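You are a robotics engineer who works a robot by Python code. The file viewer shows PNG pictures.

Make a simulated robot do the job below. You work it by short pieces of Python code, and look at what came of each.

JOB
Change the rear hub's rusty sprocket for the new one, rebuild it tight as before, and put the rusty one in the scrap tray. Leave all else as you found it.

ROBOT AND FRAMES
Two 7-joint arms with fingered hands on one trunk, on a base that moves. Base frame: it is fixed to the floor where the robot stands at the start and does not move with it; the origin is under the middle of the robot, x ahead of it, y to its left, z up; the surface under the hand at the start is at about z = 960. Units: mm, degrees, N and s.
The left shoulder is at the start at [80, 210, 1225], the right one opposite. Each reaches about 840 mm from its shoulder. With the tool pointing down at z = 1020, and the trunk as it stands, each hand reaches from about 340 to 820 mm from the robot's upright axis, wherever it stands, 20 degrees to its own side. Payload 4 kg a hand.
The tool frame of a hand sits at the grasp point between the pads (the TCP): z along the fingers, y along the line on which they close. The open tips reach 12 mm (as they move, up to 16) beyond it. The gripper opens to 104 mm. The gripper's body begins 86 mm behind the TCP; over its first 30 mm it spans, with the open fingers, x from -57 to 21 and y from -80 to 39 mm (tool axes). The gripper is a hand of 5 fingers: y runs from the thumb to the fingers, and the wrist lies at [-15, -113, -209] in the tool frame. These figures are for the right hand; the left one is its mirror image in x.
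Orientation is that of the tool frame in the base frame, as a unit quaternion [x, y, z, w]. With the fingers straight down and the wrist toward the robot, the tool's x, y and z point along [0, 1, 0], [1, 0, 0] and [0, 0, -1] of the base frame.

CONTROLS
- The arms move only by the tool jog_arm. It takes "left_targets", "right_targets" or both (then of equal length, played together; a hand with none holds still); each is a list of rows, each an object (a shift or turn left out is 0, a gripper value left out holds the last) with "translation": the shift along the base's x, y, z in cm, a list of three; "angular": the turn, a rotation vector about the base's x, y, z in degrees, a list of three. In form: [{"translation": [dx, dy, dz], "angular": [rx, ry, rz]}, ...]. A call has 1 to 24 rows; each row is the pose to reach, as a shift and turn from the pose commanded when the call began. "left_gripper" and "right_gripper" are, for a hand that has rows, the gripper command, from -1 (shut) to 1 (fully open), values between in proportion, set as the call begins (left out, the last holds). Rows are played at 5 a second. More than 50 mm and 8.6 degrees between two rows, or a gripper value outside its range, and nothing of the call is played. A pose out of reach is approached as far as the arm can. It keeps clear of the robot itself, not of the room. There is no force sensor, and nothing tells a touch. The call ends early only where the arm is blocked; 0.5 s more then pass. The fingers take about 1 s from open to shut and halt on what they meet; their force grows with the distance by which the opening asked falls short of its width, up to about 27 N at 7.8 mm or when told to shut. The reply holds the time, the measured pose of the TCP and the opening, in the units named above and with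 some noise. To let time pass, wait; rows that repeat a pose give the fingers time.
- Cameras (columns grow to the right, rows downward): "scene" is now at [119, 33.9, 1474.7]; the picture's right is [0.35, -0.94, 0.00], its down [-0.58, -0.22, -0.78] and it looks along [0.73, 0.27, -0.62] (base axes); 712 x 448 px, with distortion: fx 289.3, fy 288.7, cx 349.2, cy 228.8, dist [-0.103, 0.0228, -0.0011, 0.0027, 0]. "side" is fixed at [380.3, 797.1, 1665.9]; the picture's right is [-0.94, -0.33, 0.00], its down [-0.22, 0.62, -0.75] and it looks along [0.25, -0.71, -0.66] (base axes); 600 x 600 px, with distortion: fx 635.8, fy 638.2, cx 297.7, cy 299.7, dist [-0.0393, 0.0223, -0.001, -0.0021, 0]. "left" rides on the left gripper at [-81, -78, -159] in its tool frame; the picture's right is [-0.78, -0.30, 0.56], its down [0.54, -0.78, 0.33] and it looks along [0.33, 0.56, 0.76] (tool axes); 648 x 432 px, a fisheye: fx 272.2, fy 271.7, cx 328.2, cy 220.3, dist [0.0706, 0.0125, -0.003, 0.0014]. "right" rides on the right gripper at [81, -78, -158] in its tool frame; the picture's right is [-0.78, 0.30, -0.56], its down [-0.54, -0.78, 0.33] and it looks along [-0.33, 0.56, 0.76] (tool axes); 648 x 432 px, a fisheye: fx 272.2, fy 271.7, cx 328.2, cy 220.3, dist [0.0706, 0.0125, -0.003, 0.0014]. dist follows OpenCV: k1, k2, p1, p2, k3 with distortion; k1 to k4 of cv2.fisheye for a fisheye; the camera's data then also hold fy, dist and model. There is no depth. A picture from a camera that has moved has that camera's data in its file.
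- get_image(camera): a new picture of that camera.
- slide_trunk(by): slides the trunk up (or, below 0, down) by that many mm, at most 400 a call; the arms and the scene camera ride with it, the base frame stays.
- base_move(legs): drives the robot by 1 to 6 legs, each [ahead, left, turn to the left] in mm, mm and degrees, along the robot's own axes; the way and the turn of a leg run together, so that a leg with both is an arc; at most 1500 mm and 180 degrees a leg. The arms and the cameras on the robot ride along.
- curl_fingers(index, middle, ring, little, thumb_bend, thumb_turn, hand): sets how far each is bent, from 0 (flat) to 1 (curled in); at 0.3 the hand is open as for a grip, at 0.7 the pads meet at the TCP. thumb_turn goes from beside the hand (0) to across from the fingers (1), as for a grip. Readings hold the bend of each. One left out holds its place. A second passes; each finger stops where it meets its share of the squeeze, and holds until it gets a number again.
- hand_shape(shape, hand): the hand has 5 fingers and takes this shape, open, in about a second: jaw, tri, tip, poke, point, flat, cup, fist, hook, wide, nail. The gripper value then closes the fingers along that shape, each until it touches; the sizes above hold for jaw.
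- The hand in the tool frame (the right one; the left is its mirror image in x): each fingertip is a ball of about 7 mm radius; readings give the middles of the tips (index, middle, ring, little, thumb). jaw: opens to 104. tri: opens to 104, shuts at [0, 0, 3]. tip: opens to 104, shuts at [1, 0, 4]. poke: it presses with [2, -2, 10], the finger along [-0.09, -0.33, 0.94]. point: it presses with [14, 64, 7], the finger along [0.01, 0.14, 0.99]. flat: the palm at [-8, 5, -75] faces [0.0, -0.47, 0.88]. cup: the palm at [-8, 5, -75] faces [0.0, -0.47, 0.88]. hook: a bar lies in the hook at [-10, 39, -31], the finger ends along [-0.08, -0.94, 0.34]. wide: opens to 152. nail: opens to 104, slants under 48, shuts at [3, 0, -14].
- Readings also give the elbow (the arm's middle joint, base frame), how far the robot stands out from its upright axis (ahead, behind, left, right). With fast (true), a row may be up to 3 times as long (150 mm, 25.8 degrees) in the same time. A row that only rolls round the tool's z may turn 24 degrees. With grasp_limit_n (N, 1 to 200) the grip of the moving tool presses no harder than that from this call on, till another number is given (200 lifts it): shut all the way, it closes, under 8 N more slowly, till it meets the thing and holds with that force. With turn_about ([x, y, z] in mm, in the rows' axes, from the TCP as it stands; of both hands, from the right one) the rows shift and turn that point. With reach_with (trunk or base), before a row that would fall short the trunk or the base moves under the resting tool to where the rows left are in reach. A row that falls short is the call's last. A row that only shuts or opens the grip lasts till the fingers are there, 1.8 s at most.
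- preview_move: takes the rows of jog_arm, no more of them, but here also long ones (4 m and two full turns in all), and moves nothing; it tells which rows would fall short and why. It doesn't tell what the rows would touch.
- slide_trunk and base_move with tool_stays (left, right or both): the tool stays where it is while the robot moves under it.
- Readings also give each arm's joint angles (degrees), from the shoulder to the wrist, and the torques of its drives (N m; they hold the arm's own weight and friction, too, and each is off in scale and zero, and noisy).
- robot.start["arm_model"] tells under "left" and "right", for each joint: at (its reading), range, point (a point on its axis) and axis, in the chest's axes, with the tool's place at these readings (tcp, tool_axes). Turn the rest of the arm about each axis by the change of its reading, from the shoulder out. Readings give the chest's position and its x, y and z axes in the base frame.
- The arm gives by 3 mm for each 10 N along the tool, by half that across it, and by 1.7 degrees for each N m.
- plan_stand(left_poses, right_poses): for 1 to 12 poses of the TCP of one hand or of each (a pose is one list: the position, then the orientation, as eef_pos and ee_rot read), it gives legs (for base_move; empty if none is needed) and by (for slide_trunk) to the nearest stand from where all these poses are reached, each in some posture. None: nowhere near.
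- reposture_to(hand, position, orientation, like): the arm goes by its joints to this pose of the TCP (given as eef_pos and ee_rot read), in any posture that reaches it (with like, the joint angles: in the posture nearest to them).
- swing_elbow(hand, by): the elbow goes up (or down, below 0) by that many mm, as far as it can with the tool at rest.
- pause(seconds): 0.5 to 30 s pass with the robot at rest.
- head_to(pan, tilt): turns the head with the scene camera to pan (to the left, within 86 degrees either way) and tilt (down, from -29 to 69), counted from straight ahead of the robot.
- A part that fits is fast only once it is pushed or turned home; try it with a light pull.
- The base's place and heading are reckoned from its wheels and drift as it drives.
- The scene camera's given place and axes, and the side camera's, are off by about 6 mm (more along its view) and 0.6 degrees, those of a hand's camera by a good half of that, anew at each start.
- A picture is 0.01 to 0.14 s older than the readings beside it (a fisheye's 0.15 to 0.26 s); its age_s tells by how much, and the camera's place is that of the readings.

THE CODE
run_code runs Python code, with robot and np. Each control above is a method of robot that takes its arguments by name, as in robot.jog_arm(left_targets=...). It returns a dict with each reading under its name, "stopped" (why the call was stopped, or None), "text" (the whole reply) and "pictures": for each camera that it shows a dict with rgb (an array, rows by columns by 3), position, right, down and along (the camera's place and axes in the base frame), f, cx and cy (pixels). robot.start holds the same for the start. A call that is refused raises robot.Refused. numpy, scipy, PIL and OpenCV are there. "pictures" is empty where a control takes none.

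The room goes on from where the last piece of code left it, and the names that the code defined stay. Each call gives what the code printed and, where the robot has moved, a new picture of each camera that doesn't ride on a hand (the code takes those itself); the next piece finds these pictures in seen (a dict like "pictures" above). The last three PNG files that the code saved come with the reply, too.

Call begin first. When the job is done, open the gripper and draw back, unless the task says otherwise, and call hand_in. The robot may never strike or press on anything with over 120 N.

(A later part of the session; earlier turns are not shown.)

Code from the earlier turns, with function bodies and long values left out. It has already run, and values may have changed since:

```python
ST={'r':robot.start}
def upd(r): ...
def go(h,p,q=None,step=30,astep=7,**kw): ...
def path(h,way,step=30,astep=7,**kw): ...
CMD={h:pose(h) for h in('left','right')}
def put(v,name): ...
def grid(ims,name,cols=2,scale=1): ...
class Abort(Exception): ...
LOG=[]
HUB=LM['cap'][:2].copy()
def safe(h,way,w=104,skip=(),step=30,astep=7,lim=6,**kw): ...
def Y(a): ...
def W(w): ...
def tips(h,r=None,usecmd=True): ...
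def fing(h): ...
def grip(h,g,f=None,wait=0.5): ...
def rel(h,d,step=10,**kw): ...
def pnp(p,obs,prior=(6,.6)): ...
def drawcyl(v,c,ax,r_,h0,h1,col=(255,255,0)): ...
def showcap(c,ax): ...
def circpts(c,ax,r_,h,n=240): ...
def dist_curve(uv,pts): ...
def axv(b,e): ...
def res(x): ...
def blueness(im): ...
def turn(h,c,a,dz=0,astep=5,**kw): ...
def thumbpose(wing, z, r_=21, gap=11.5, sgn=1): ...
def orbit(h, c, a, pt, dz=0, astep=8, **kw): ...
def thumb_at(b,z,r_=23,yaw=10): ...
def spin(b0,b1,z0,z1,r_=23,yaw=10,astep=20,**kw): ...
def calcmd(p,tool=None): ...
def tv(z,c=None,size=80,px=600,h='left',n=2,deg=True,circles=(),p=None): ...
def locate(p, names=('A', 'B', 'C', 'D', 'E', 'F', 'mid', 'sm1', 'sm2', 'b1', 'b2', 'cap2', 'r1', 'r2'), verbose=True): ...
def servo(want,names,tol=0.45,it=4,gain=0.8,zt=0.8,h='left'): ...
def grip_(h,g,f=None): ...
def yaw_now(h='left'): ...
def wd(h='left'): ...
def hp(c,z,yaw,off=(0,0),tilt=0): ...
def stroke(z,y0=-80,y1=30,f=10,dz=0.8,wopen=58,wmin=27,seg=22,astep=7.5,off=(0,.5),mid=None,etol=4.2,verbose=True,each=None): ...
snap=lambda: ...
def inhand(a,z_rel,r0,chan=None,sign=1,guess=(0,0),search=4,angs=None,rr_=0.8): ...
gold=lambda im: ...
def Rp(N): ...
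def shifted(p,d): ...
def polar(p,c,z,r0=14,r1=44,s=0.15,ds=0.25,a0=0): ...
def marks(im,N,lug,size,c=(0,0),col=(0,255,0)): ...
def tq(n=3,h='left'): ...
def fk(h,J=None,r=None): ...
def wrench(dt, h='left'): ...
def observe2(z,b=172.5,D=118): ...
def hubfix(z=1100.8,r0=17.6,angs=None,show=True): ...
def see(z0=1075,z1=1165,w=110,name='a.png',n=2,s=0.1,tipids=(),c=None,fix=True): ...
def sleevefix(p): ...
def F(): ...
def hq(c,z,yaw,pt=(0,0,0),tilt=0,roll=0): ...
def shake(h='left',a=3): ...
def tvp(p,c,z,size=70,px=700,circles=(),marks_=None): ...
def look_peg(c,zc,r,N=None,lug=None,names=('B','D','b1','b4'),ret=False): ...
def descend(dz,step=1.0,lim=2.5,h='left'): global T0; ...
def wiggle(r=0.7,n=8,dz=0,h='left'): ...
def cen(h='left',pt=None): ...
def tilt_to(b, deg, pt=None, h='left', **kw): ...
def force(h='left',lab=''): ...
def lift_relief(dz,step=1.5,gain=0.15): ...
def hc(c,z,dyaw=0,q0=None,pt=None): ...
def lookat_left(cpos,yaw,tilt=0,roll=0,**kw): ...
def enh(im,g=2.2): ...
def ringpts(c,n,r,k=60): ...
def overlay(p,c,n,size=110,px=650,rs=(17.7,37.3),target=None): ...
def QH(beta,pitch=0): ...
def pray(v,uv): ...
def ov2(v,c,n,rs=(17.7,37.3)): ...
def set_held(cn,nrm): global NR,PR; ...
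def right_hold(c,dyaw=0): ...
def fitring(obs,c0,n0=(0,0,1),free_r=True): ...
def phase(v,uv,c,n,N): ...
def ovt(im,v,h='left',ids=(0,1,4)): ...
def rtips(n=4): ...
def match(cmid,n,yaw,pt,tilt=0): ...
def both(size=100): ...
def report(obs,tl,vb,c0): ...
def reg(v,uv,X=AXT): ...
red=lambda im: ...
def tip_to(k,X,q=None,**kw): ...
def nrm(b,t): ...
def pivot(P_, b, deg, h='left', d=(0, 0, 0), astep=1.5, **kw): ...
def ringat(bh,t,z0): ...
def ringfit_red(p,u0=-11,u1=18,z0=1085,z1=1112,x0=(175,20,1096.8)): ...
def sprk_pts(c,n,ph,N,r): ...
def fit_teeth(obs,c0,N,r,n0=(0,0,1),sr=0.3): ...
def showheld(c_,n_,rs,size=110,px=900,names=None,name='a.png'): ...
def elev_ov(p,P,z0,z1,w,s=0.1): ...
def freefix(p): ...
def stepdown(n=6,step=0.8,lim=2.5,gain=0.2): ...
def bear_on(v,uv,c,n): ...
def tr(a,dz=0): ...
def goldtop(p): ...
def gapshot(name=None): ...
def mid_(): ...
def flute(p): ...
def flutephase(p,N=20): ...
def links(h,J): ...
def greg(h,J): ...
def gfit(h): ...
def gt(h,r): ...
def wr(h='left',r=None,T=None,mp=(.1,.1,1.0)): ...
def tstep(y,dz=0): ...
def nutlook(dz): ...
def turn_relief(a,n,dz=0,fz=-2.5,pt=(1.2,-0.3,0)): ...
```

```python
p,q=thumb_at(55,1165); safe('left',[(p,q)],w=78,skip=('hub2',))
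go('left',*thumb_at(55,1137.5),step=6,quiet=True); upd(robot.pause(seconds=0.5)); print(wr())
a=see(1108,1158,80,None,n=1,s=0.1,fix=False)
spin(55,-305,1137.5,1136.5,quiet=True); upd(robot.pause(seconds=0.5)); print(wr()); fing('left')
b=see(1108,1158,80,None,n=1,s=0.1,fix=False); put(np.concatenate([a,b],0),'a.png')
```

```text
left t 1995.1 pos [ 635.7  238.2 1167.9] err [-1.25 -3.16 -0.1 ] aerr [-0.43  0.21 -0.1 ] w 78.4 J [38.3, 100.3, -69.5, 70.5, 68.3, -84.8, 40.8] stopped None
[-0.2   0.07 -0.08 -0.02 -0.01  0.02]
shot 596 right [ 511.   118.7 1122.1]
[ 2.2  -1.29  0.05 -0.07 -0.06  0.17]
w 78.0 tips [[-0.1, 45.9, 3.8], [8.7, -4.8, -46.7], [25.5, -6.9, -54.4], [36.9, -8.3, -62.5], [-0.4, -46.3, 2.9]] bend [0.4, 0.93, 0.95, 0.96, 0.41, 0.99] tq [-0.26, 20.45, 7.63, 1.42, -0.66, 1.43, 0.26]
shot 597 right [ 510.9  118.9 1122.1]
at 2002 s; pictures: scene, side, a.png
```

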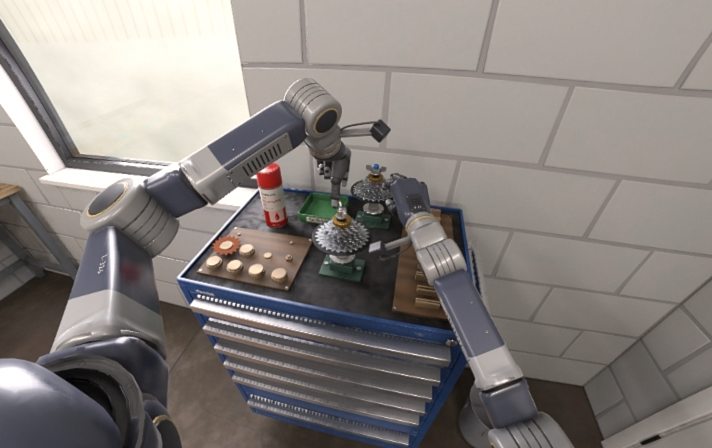

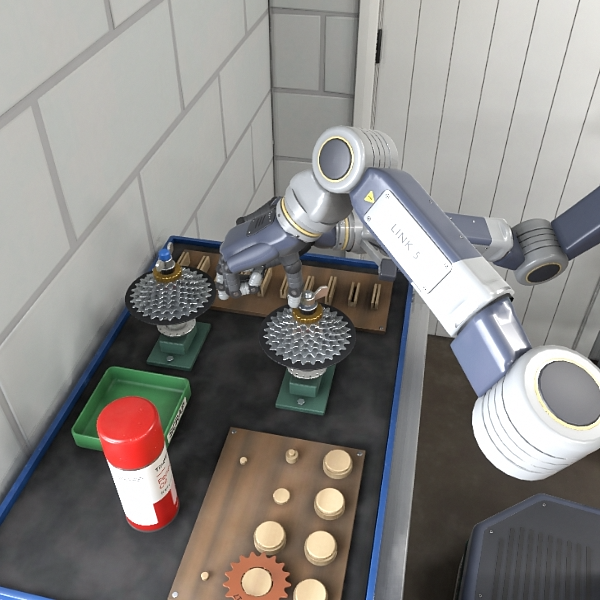

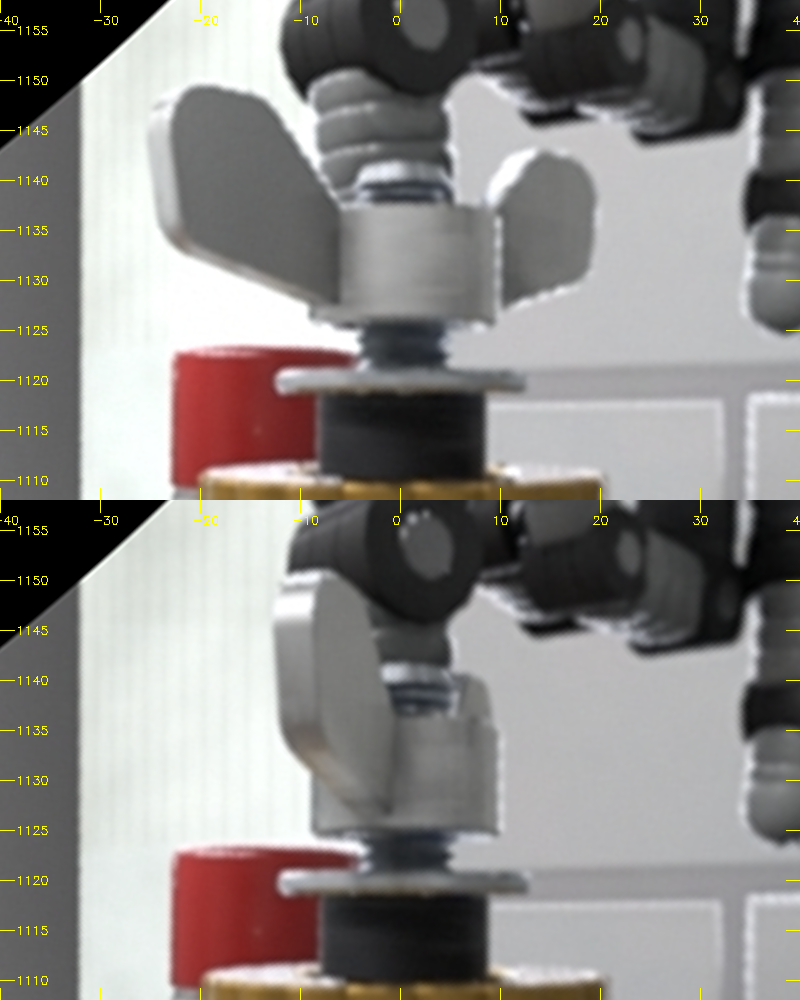

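```python
b0=-305; z=1136.5; ims=[]
for k in range(3):
    spin(b0,b0-360,z,z-1,quiet=True); b0-=360; z-=1; upd(robot.pause(seconds=0.5)); f=wr(); print(b0,f,ST['r']['left_fingertips'][4])
    ims.append(see(1113,1153,70,None,n=1,s=0.1,fix=False))
    if np.hypot(*f[:2])>5: break
put(np.concatenate(ims,0),'a.png')
```

```text
-665 [ 1.62 -0.87  0.18 -0.11 -0.06  0.09] [0.1, -46.3, 2.6]
shot 598 right [ 511.   118.9 1122.1]
-1025 [ 1.05 -0.87  1.11 -0.11 -0.02  0.01] [0.9, -45.1, 3.2]
shot 599 right [ 511.   118.9 1122.1]
-1385 [ 1.6  -1.3   0.15 -0.06 -0.05  0.1 ] [1.9, -46.3, 3.3]
shot 600 right [ 511.   118.9 1122.1]
at 2016 s; pictures: scene, side, a.png
```

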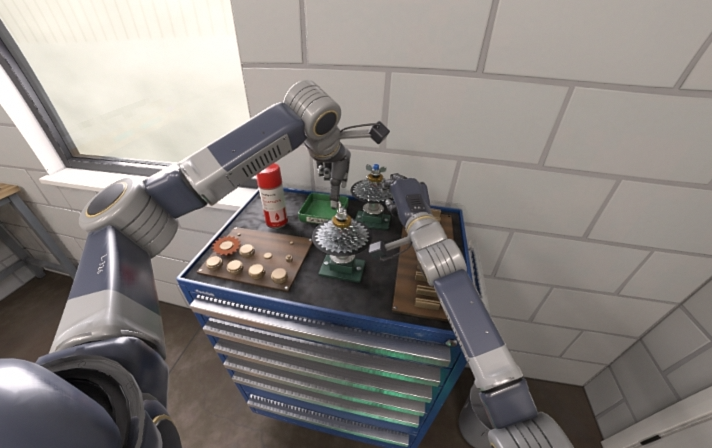

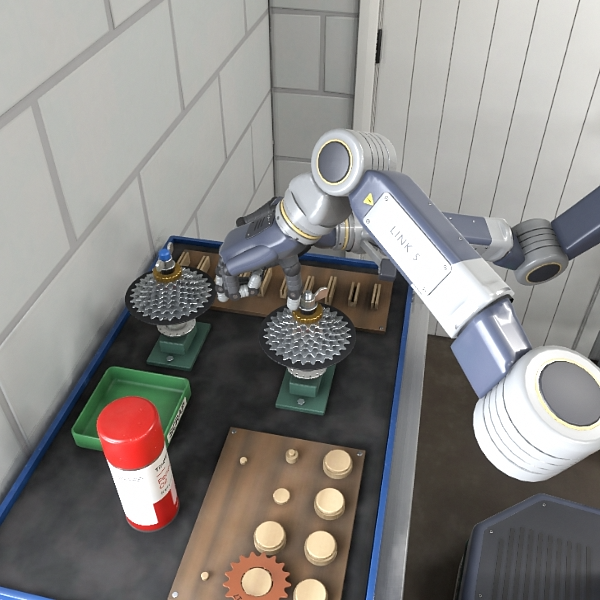

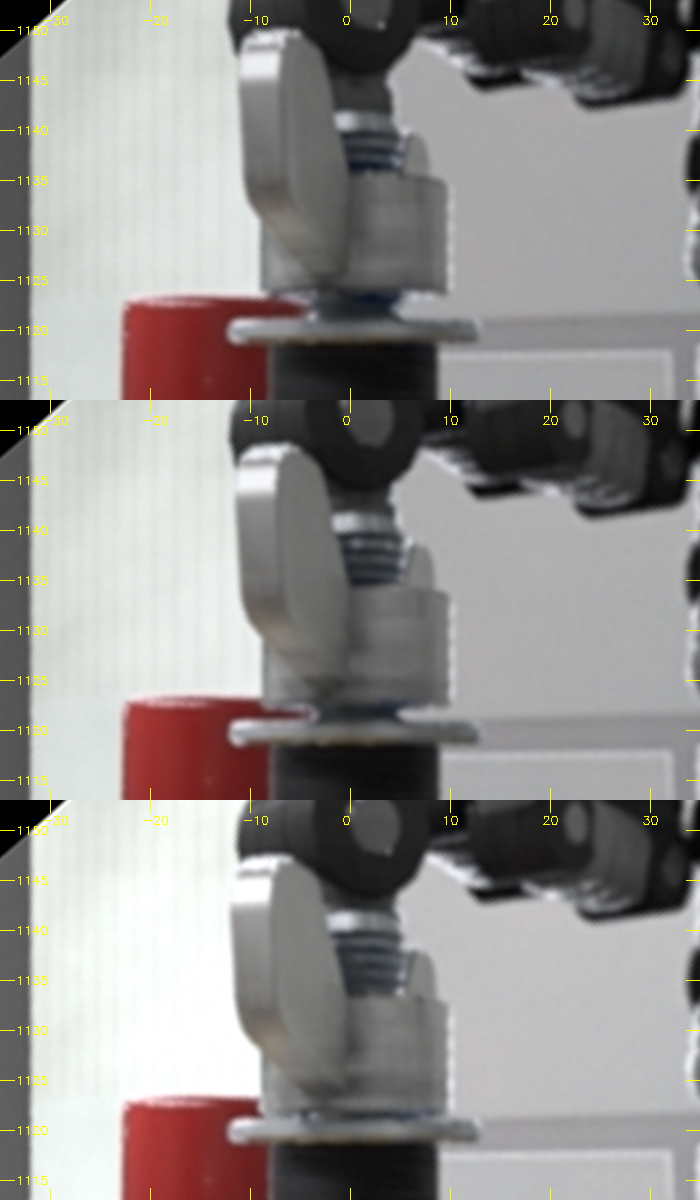

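```python
def tang(b,f): 
    t=np.array([np.sin(np.radians(b)),-np.cos(np.radians(b))]); return f[:2]@t
spin(b0,b0-120,z,z-0.3,quiet=True); b0-=120; z-=0.3
for k in range(12):
    upd(robot.pause(seconds=0.5)); f=wr(); th=tips('left')[4]; v=th[:2]-HUB
    print('b',b0%360,'F',f[:3],'tang %.1f'%tang(b0,f),'thumb r %.1f b %.0f z %.1f'%(np.hypot(*v),np.degrees(np.arctan2(v[1],v[0]))%360,th[2]),ST['r']['left_fingertips'][4])
    if tang(b0,f)>4.5: break
    spin(b0,b0-20,z,z-0.05,astep=10,quiet=True); b0-=20; z-=0.05
see(1113,1153,70,'a.png',n=2,s=0.08,fix=False); put(tv(1138,size=80,px=700),'b.png')
```

```text
b 295 F [-2.1  -0.08 -0.36] tang 1.9 thumb r 23.8 b 291 z 1132.6 [-1.2, -48.0, 3.6]
b 275 F [-2.62  0.48  1.07] tang 2.6 thumb r 23.5 b 275 z 1133.0 [-0.5, -46.7, 3.2]
b 255 F [-2.2   0.46 -0.21] tang 2.2 thumb r 23.9 b 258 z 1133.8 [-1.2, -45.9, 2.3]
b 235 F [-1.08  0.76  0.06] tang 1.3 thumb r 24.2 b 234 z 1133.0 [-0.6, -47.6, 3.1]
b 215 F [-0.72  1.31  0.04] tang 1.5 thumb r 23.8 b 218 z 1133.3 [-1.3, -46.7, 2.7]
b 195 F [ 0.49  1.34 -0.11] tang 1.2 thumb r 23.3 b 198 z 1133.3 [-1.3, -46.7, 2.7]
b 175 F [1.24 1.97 1.16] tang 2.1 thumb r 22.6 b 176 z 1133.2 [-0.5, -46.2, 2.7]
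b 155 F [1.02 3.09 0.32] tang 3.2 thumb r 22.5 b 156 z 1133.2 [-0.5, -46.2, 2.7]
b 135 F [ 3.5   3.26 -0.59] tang 4.8 thumb r 23.3 b 139 z 1132.5 [-0.8, -48.0, 3.3]
shot 601 right [ 510.7  118.1 1121.7]
shot 602 left [ 544.5  143.9 1293.4]
at 2028 s; pictures: scene, side, a.png, b.png
```

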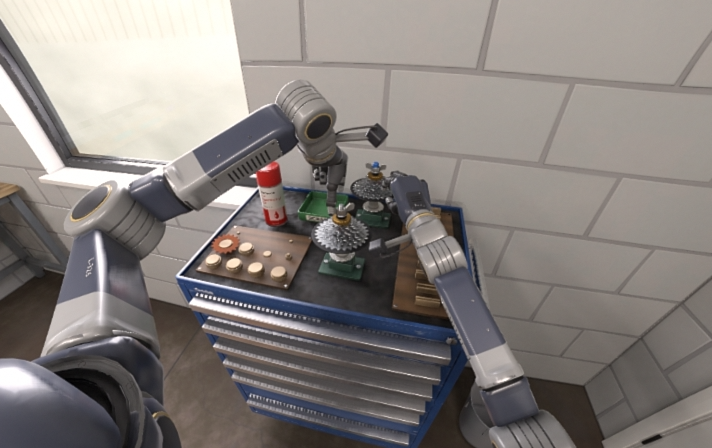

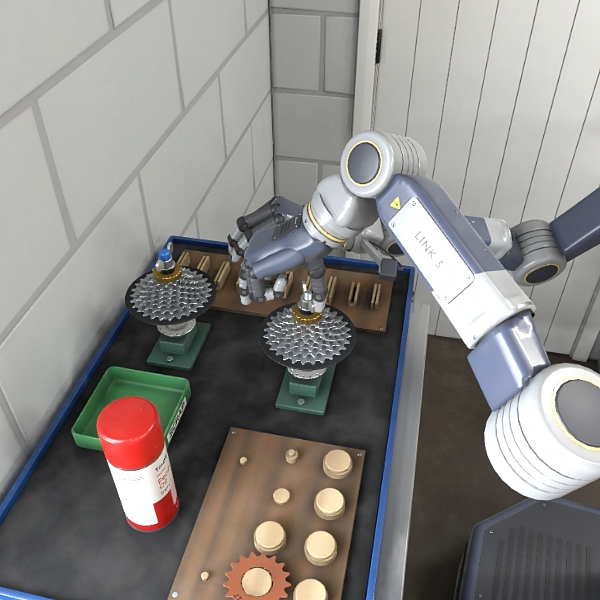

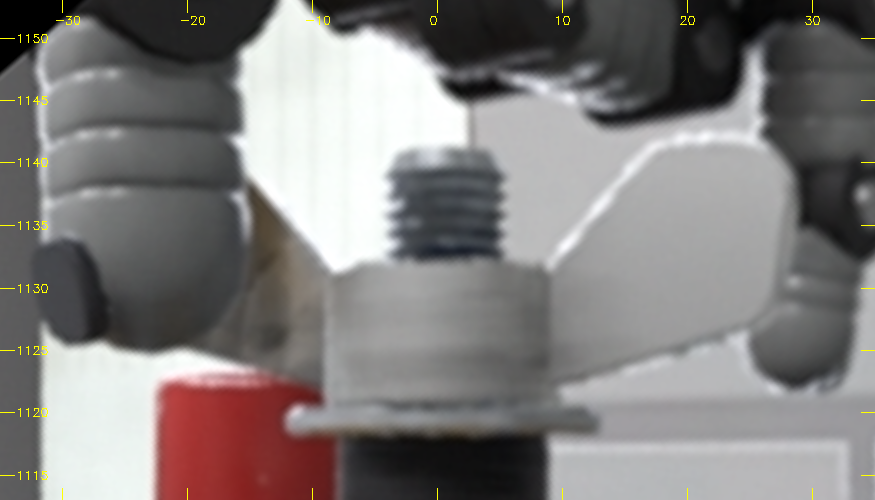

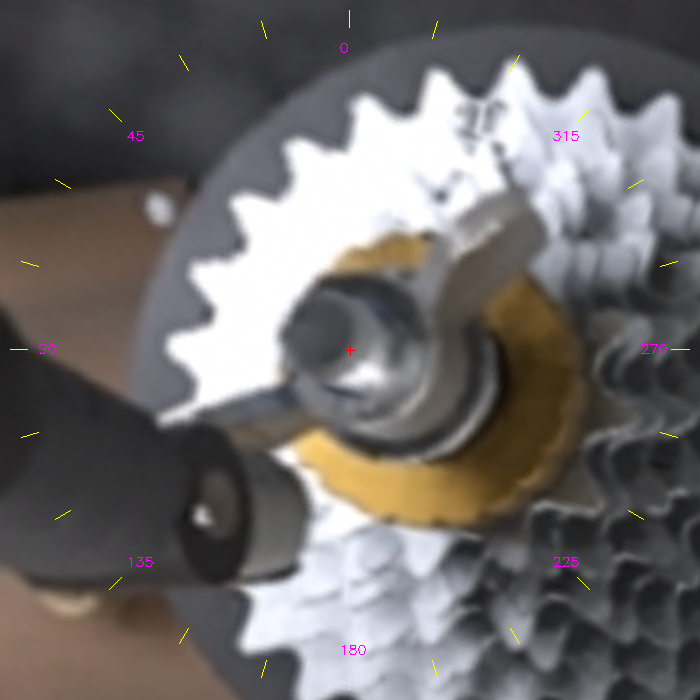

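```python
ims=[]
def tstep(da=5):
    global b0
    spin(b0,b0-da,z,z,astep=10,quiet=True,atol=3); b0-=da
    upd(robot.pause(seconds=0.5)); f=wr(); th=tips('left')[4]; v=th[:2]-HUB
    print('b',b0%360,'F',f[:3],'tang %.1f'%tang(b0,f),'thumb r %.1f b %.0f z %.1f'%(np.hypot(*v),np.degrees(np.arctan2(v[1],v[0]))%360,th[2]),ST['r']['left_fingertips'][4]); return np.hypot(*f[:2])
for k in range(7):
    m=tstep()
    if k%2==0: ims.append(tv(1138,size=80,px=500,n=1))
    if m>11: break
ims.append(tv(1138,size=80,px=500,n=1)); put(np.concatenate(ims[-3:],1),'a.png')
```

```text
b 130 F [4.08 3.36 0.37] tang 5.3 thumb r 23.7 b 133 z 1133.5 [0.0, -47.8, 2.3]
shot 603 left [ 545.4  144.9 1293.8]
b 125 F [3.9  3.39 1.66] tang 5.1 thumb r 22.5 b 129 z 1132.9 [-1.2, -47.8, 2.9]
b 120 F [ 5.27  3.73 -0.39] tang 6.4 thumb r 23.3 b 125 z 1132.7 [-0.5, -48.4, 3.1]
shot 604 left [ 548.7  147.3 1293. ]
b 115 F [5.98 3.62 0.68] tang 6.9 thumb r 23.1 b 120 z 1132.7 [-0.5, -48.4, 3.1]
b 110 F [6.08 3.53 1.4 ] tang 6.9 thumb r 22.9 b 115 z 1132.7 [-0.5, -48.4, 3.1]
shot 605 left [ 552.   148.6 1295.4]
b 105 F [6.99 3.97 0.66] tang 7.8 thumb r 22.8 b 110 z 1132.7 [-0.5, -48.4, 3.1]
b 100 F [9.16 4.47 0.73] tang 9.8 thumb r 22.6 b 105 z 1132.7 [-0.5, -48.4, 3.1]
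shot 606 left [ 555.6  150.2 1294.3]
shot 607 left [ 555.6  150.2 1294.3]
at 2036 s; pictures: scene, side, a.png
```

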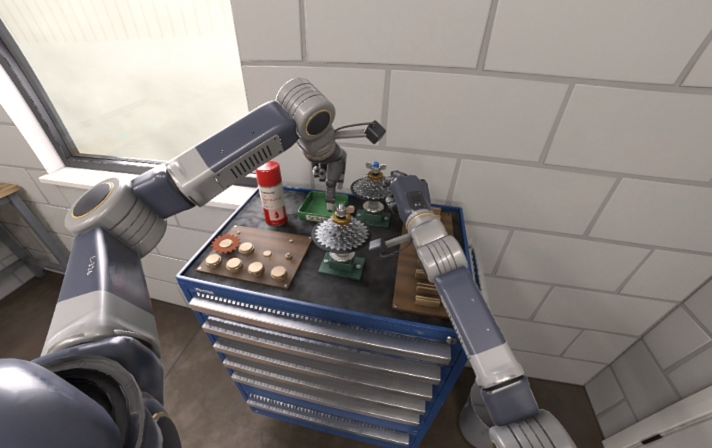

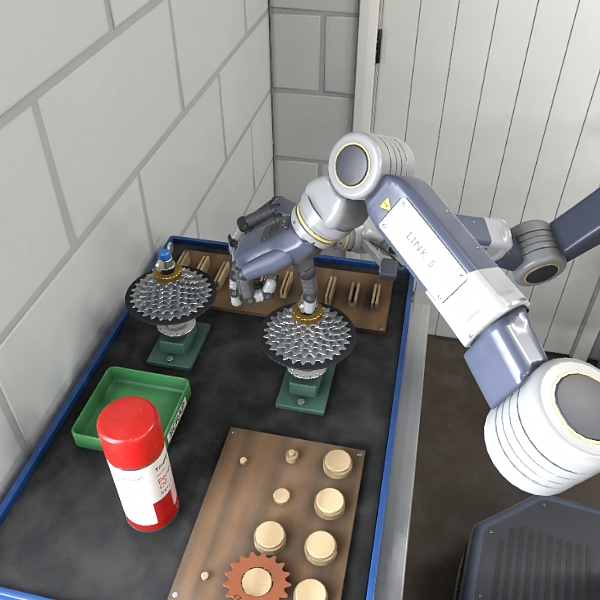

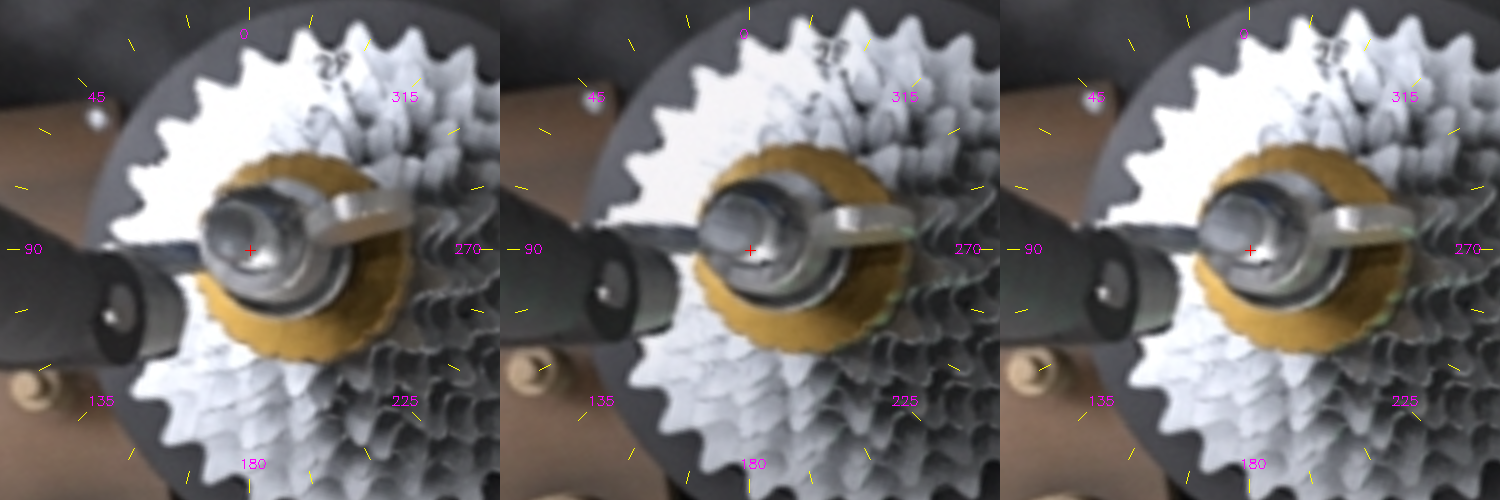

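```python
ims=[]; els=[]
for k in range(4):
    m=tstep(4); ims.append(tv(1138,size=80,px=480,n=1)); els.append(see(1113,1150,70,None,n=1,s=70/480,fix=False))
    if m>16: break
put(np.concatenate([np.concatenate(ims,1),np.concatenate([e[:,:480] for e in els],1)],0),'a.png')
```

```text
b 96 F [8.86 3.6  2.27] tang 9.2 thumb r 21.6 b 98 z 1133.3 [-1.4, -47.3, 2.5]
shot 608 left [ 556.   150.1 1294.4]
shot 609 right [ 510.3  118.1 1121.9]
b 92 F [10.12  3.74  0.46] tang 10.2 thumb r 22.4 b 94 z 1132.7 [-0.5, -47.2, 3.1]
shot 610 left [ 557.1  151.7 1294. ]
shot 611 right [ 510.2  118.  1121.9]
b 88 F [10.19  3.47  0.09] tang 10.1 thumb r 22.7 b 90 z 1132.7 [-0.1, -47.4, 3.1]
shot 612 left [ 559.5  151.5 1293.3]
shot 613 right [ 509.4  118.9 1122.5]
b 84 F [11.07  2.74  0.92] tang 10.7 thumb r 22.7 b 86 z 1132.7 [-0.1, -47.4, 3.1]
shot 614 left [ 560.2  152.  1292.9]
shot 615 right [ 509.4  119.  1122.5]
Traceback (most recent call last):
  File "code294", line 5, in <module>
    put(np.concatenate([np.concatenate(ims,1),np.concatenate([e[:,:480] for e in els],1)],0),'a.png')
        ~~~~~~~~~~~~~~^^^^^^^^^^^^^^^^^^^^^^^^^^^^^^^^^^^^^^^^^^^^^^^^^^^^^^^^^^^^^^^^^^^^^^
ValueError: all the input array dimensions except for the concatenation axis must match exactly, but along dimension 1, the array at index 0 has size 1920 and the array at index 1 has size 1916
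at 2040 s; pictures: scene, side
```

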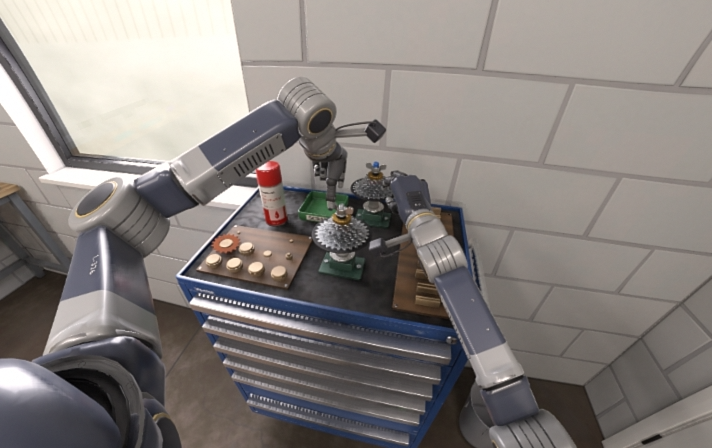

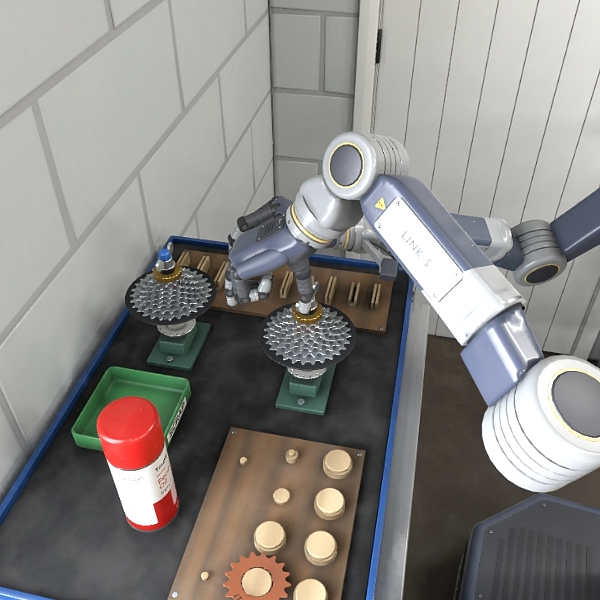

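```python
put(np.concatenate([np.concatenate([i[:,:479] for i in ims],1),np.concatenate([e[:,:479] for e in els],1)],0),'a.png')
for i in range(67,76):
    h,ps,r=LOG[i]; f=wr('left',r); th=ps[0]+ps[1].apply(r['left_fingertips'][4]); v=th[:2]-HUB; b=np.degrees(np.arctan2(v[1],v[0]))%360
    print(i,'b %.0f r %.1f'%(b,np.hypot(*v)),f[:3],'tang %.1f'%tang(b,f))
```

```text
67 b 259 r 24.4 [ 0.52 -0.5   0.38] tang -0.6
68 b 261 r 24.8 [3.34 0.1  1.74] tang -3.3
69 b 274 r 25.0 [9.81 1.01 0.02] tang -9.9
70 b 290 r 25.0 [7.64 1.62 0.48] tang -7.7
71 b 293 r 24.3 [6.24 1.21 1.38] tang -6.2
72 b 314 r 23.6 [5.31 1.75 0.87] tang -5.0
73 b 323 r 25.1 [3.84 2.24 0.21] tang -4.1
74 b 343 r 24.2 [2.44 2.68 0.13] tang -3.3
75 b 333 r 24.8 [-0.5   1.74  1.01] tang -1.3
at 2040 s; pictures: a.png
```

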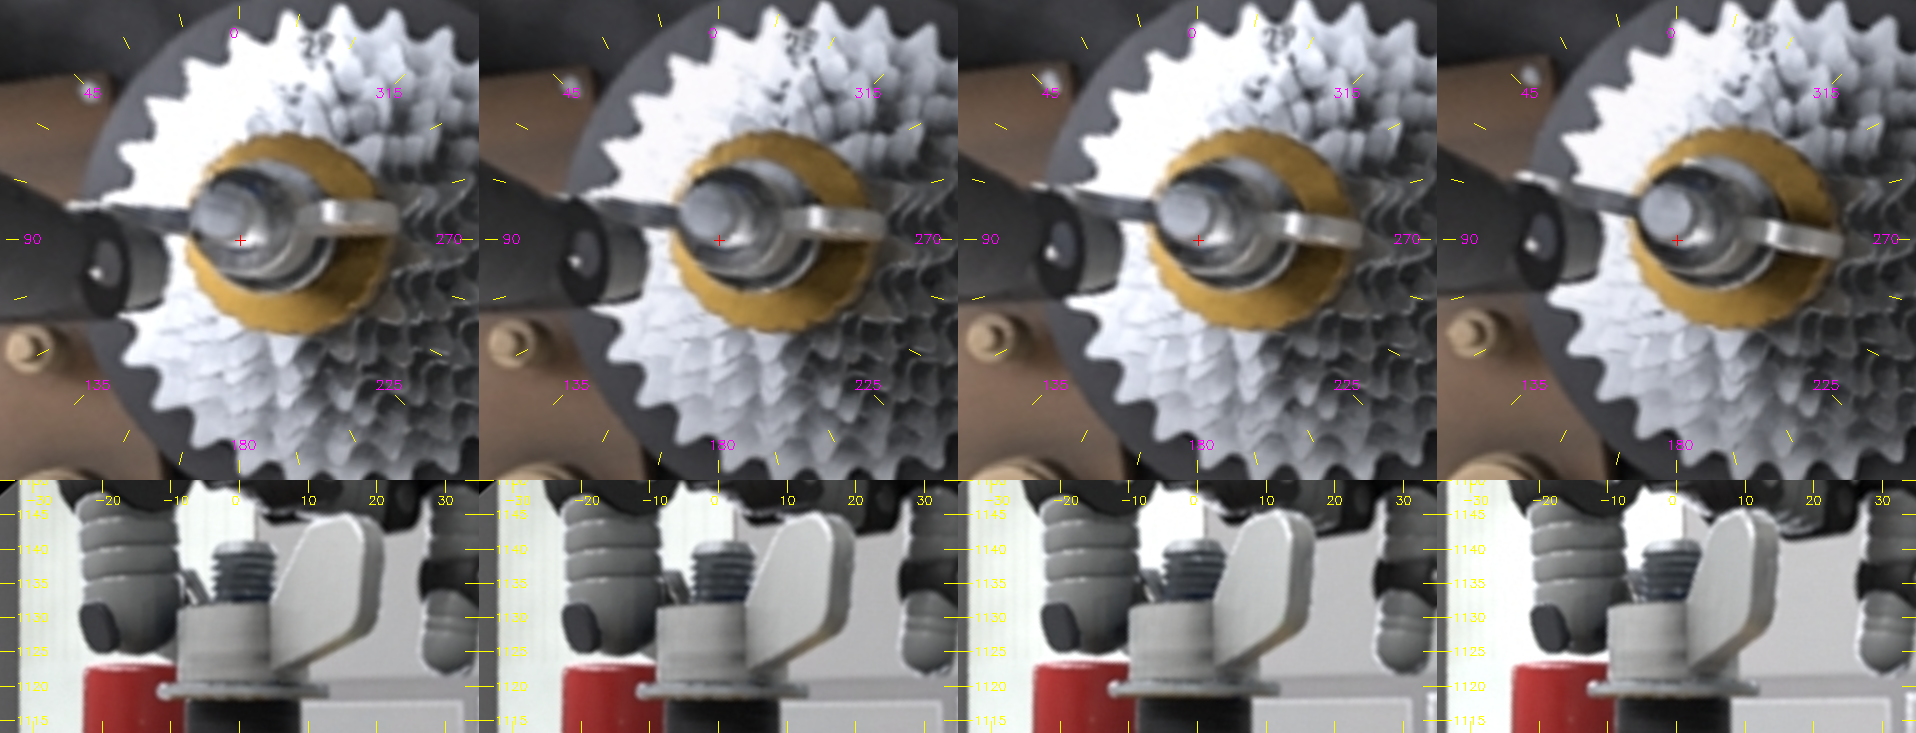

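```python
els=[]
for k in range(6):
    m=tstep(3); els.append(see(1113,1150,60,None,n=1,s=0.12,fix=False))
    if m>16: break
put(grid(els,3) if 0 else np.concatenate([np.concatenate((els+[els[-1]*0]*6)[i*3:i*3+3],1) for i in range(2)],0),'a.png')
```

```text
b 81 F [11.86  2.43  0.25] tang 11.3 thumb r 22.6 b 83 z 1132.7 [-0.1, -47.4, 3.1]
shot 616 right [ 509.3  119.  1122.5]
b 78 F [12.75  2.17  0.28] tang 12.0 thumb r 22.9 b 79 z 1132.9 [0.1, -47.1, 2.9]
shot 617 right [ 509.3  119.1 1122.5]
b 75 F [12.8   1.92  0.11] tang 11.9 thumb r 23.2 b 79 z 1133.0 [0.8, -47.8, 2.8]
shot 618 right [ 509.1  119.1 1122.6]
b 72 F [14.07  1.77 -0.55] tang 12.8 thumb r 23.1 b 76 z 1133.0 [0.8, -47.8, 2.8]
shot 619 right [ 509.   119.2 1122.6]
b 69 F [14.15  1.15  0.11] tang 12.8 thumb r 22.5 b 69 z 1132.6 [-0.4, -46.8, 3.2]
shot 620 right [ 509.   119.3 1122.6]
b 66 F [13.77  0.53  0.22] tang 12.4 thumb r 22.5 b 66 z 1132.6 [-0.4, -46.8, 3.2]
shot 621 right [ 509.   119.4 1122. ]
at 2047 s; pictures: scene, side, a.png
```

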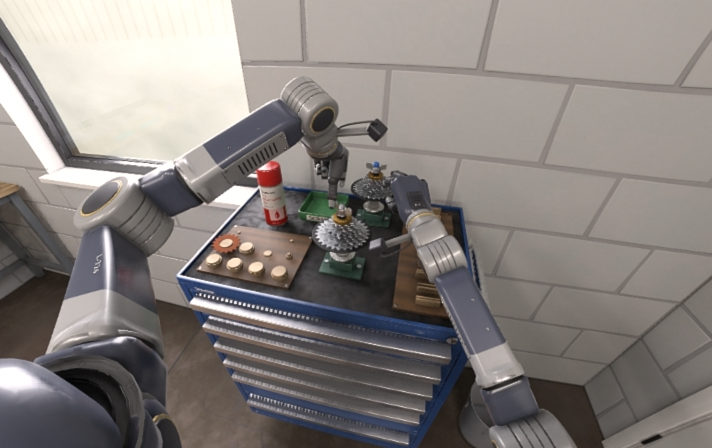

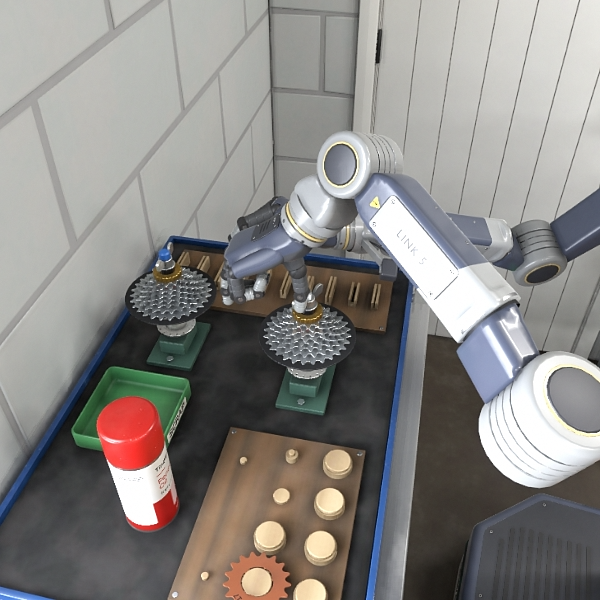

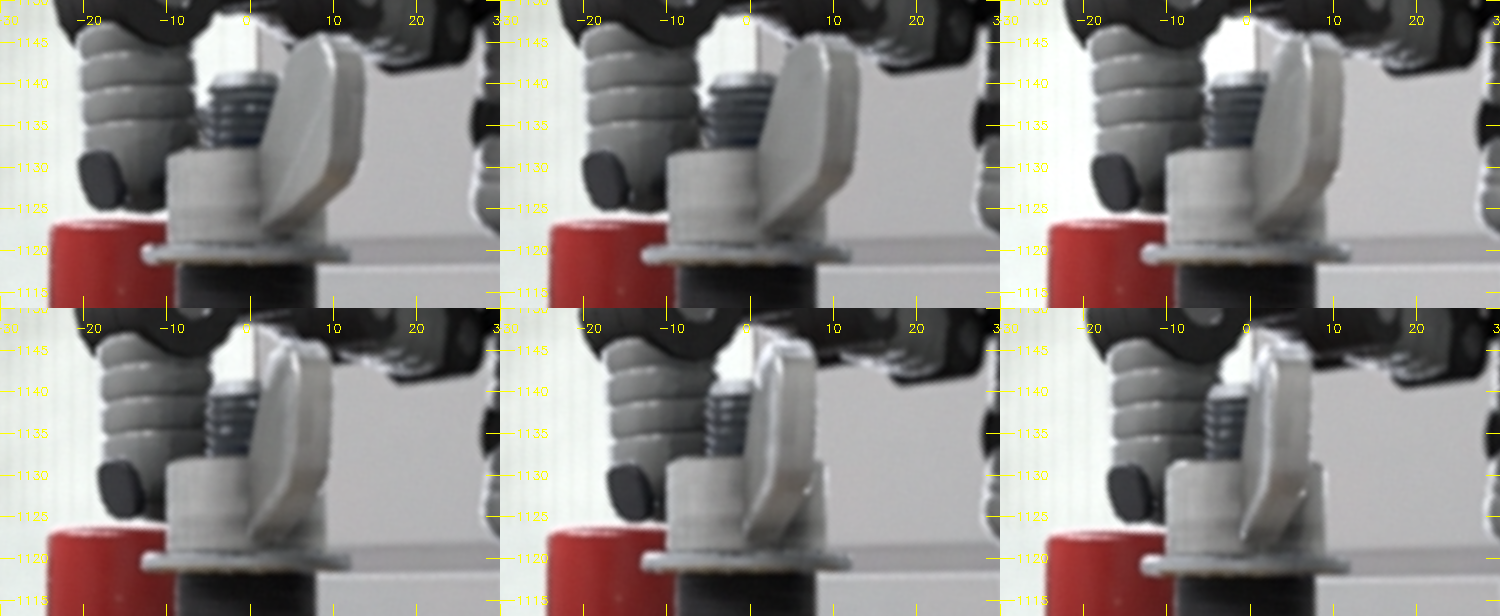

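```python
els=[]
for k in range(4):
    m=tstep(3); els.append(see(1113,1150,60,None,n=1,s=0.12,fix=False))
    if m>17: break
put(np.concatenate([np.concatenate((els+[els[-1]*0]*6)[i*2:i*2+2],1) for i in range(2)],0),'a.png')
```

```text
b 63 F [13.62 -0.4  -0.68] tang 12.3 thumb r 21.5 b 67 z 1132.7 [-0.3, -48.7, 3.1]
shot 622 right [ 509.   119.4 1122.1]
b 60 F [14.34 -1.18 -0.68] tang 13.0 thumb r 22.9 b 62 z 1133.7 [0.4, -47.1, 2.1]
shot 623 right [ 508.8  119.6 1122.1]
b 57 F [14.65 -1.22 -0.28] tang 12.9 thumb r 23.2 b 61 z 1132.4 [1.1, -47.5, 3.4]
shot 624 right [ 508.8  119.6 1122.2]
b 54 F [14.5  -1.95  0.66] tang 12.9 thumb r 23.4 b 57 z 1133.2 [1.1, -47.0, 2.6]
shot 625 right [ 508.8  119.6 1122.1]
at 2051 s; pictures: scene, side, a.png
```

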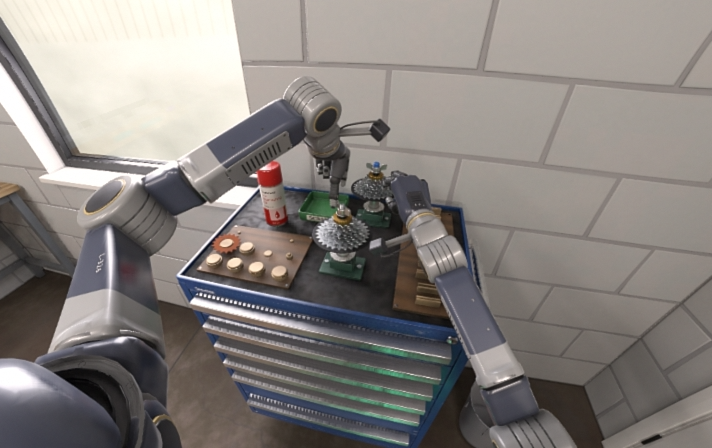

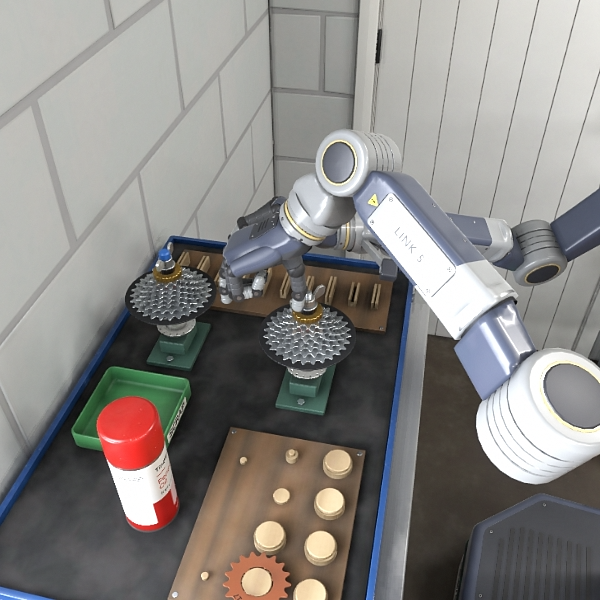

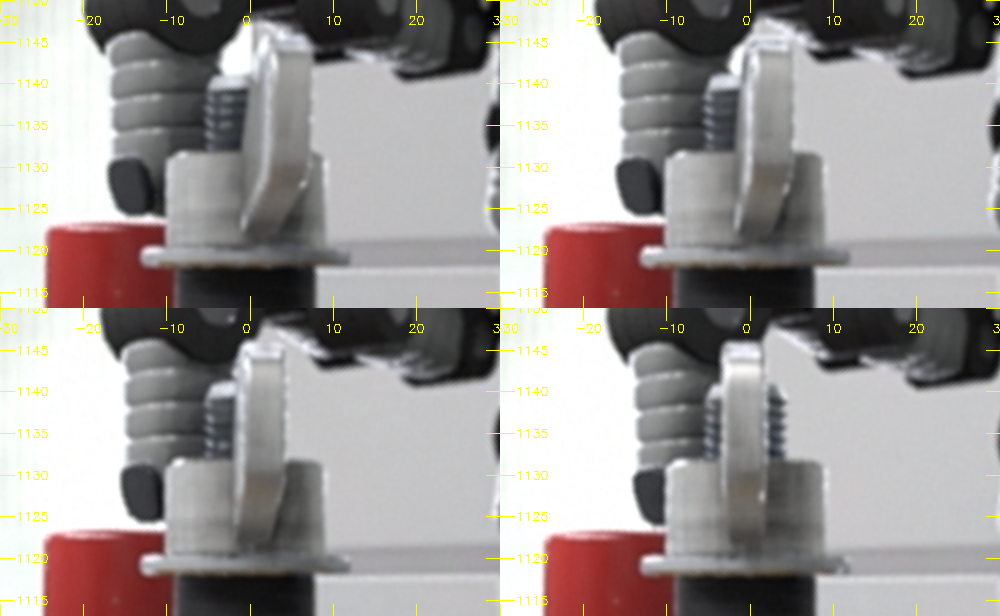

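```python
els=[]
for k in range(4):
    m=tstep(3); els.append(see(1113,1150,60,None,n=1,s=0.12,fix=False))
    if m>18: break
put(np.concatenate([np.concatenate((els+[els[-1]*0]*6)[i*2:i*2+2],1) for i in range(2)],0),'a.png')
```

```text
TROUBLE None [] err [-5.73  2.5  -0.7 ] 0.40612543032661264
Traceback (most recent call last):
  File "code298", line 3, in <module>
    m=tstep(3); els.append(see(1113,1150,60,None,n=1,s=0.12,fix=False))
  File "code293", line 4, in tstep
    spin(b0,b0-da,z,z,astep=10,quiet=True,atol=3); b0-=da
    ~~~~^^^^^^^^^^^^^^^^^^^^^^^^^^^^^^^^^^^^^^^^^
  File "code42", line 9, in spin
    return play('left',[thumb_at(b0+(b1-b0)*i/n,z0+(z1-z0)*i/n,r_,yaw) for i in range(1,n+1)],**kw)
  File "code12", line 21, in play
    raise Abort('move off')
Abort: move off
at 2052 s; pictures: scene, side
```

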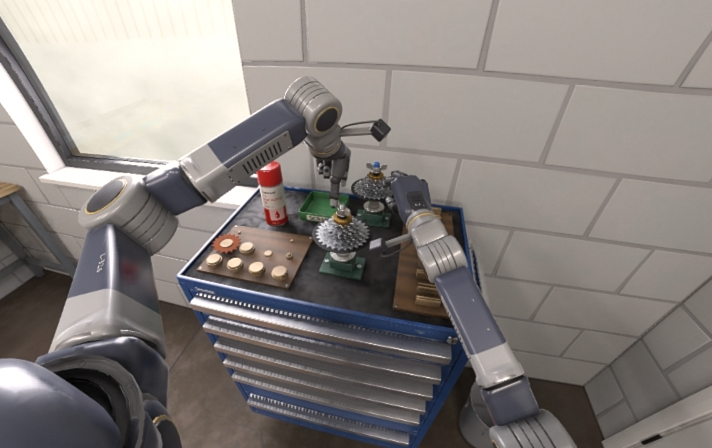

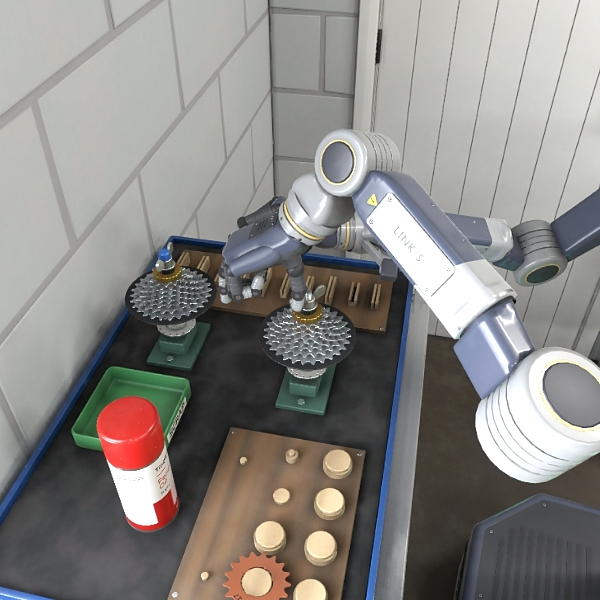

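```python
b0-=3
def tstep(da=5):
    global b0
    if da: spin(b0,b0-da,z,z,astep=10,quiet=True,atol=3,tol=9); b0-=da
    upd(robot.pause(seconds=0.5)); f=wr(); th=tips('left')[4]; v=th[:2]-HUB
    print('b',b0%360,'F',f[:3],'tang %.1f'%tang(b0,f),'thumb r %.1f b %.0f z %.1f'%(np.hypot(*v),np.degrees(np.arctan2(v[1],v[0]))%360,th[2]),ST['r']['left_fingertips'][4]); return np.hypot(*f[:2])
els=[]
for k in range(4):
    m=tstep(3 if k else 0); els.append(see(1113,1150,60,None,n=1,s=0.12,fix=False))
    if m>18: break
put(np.concatenate([np.concatenate((els+[els[-1]*0]*6)[i*2:i*2+2],1) for i in range(2)],0),'a.png')
```

```text
b 51 F [14.35 -2.24 -0.27] tang 12.6 thumb r 22.8 b 58 z 1132.7 [1.8, -48.5, 3.1]
shot 626 right [ 508.8  119.7 1122.1]
b 48 F [14.94 -2.82  1.05] tang 13.0 thumb r 23.3 b 54 z 1132.9 [1.9, -47.8, 2.9]
shot 627 right [ 508.8  119.8 1122.2]
b 45 F [15.94 -2.97  0.29] tang 13.4 thumb r 23.1 b 51 z 1132.9 [1.9, -47.8, 2.9]
shot 628 right [ 508.6  119.8 1122.1]
b 42 F [16.88 -3.65 -0.45] tang 14.0 thumb r 23.0 b 48 z 1132.9 [1.9, -47.8, 2.9]
shot 629 right [ 508.6  119.9 1122.2]
at 2055 s; pictures: scene, side, a.png
```

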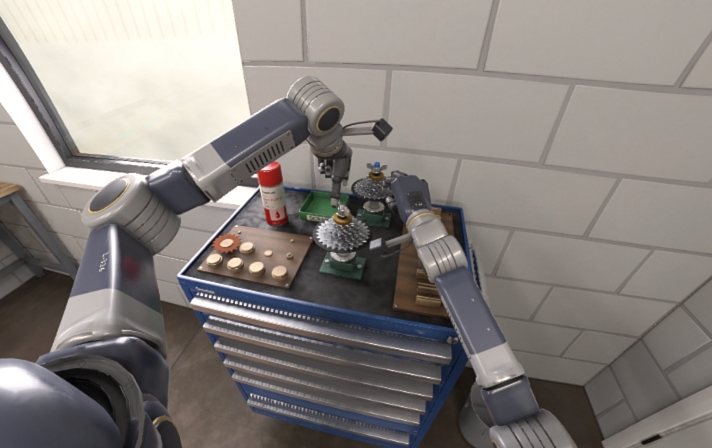

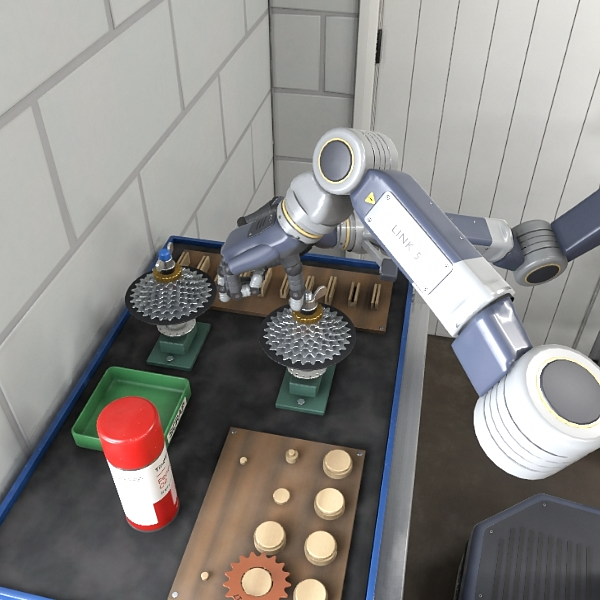

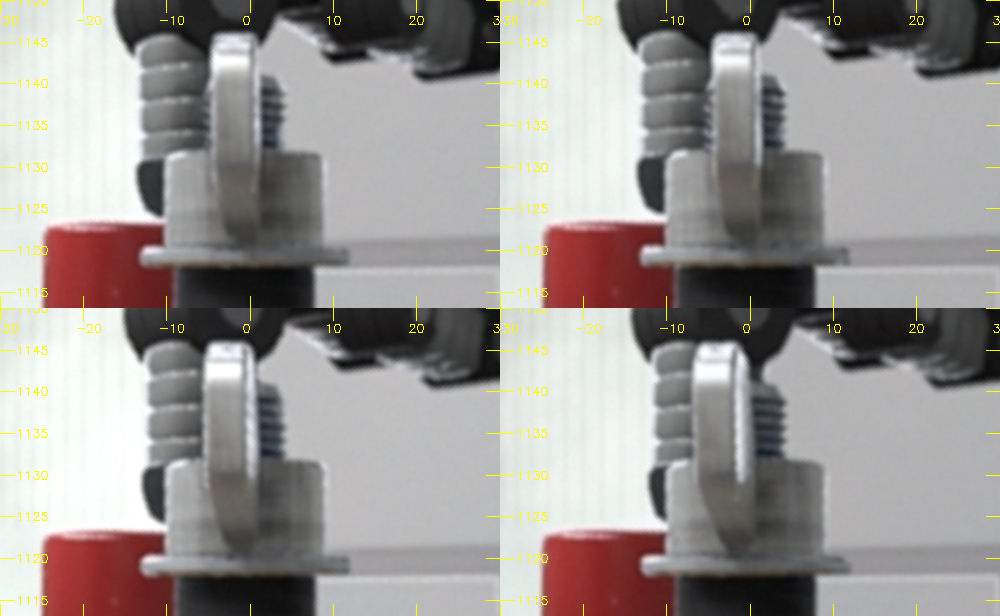

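```python
els=[]
for k in range(3):
    m=tstep(3); els.append(see(1113,1150,60,None,n=1,s=0.12,fix=False))
    if m>20: break
put(np.concatenate([np.concatenate((els+[els[-1]*0]*6)[i*2:i*2+2],1) for i in range(2)],0),'a.png')
```

```text
b 39 F [17.8  -4.08 -0.22] tang 14.4 thumb r 24.0 b 45 z 1133.0 [2.7, -47.0, 2.8]
shot 630 right [ 508.5  119.9 1122.3]
b 36 F [17.48 -4.73  1.58] tang 14.1 thumb r 23.9 b 42 z 1133.0 [2.7, -47.0, 2.8]
shot 631 right [ 508.9  120.2 1122.8]
b 33 F [18.43 -6.22 -0.1 ] tang 15.3 thumb r 23.7 b 39 z 1133.0 [2.7, -47.0, 2.8]
shot 632 right [ 508.8  120.3 1122.7]
at 2058 s; pictures: scene, side, a.png
```

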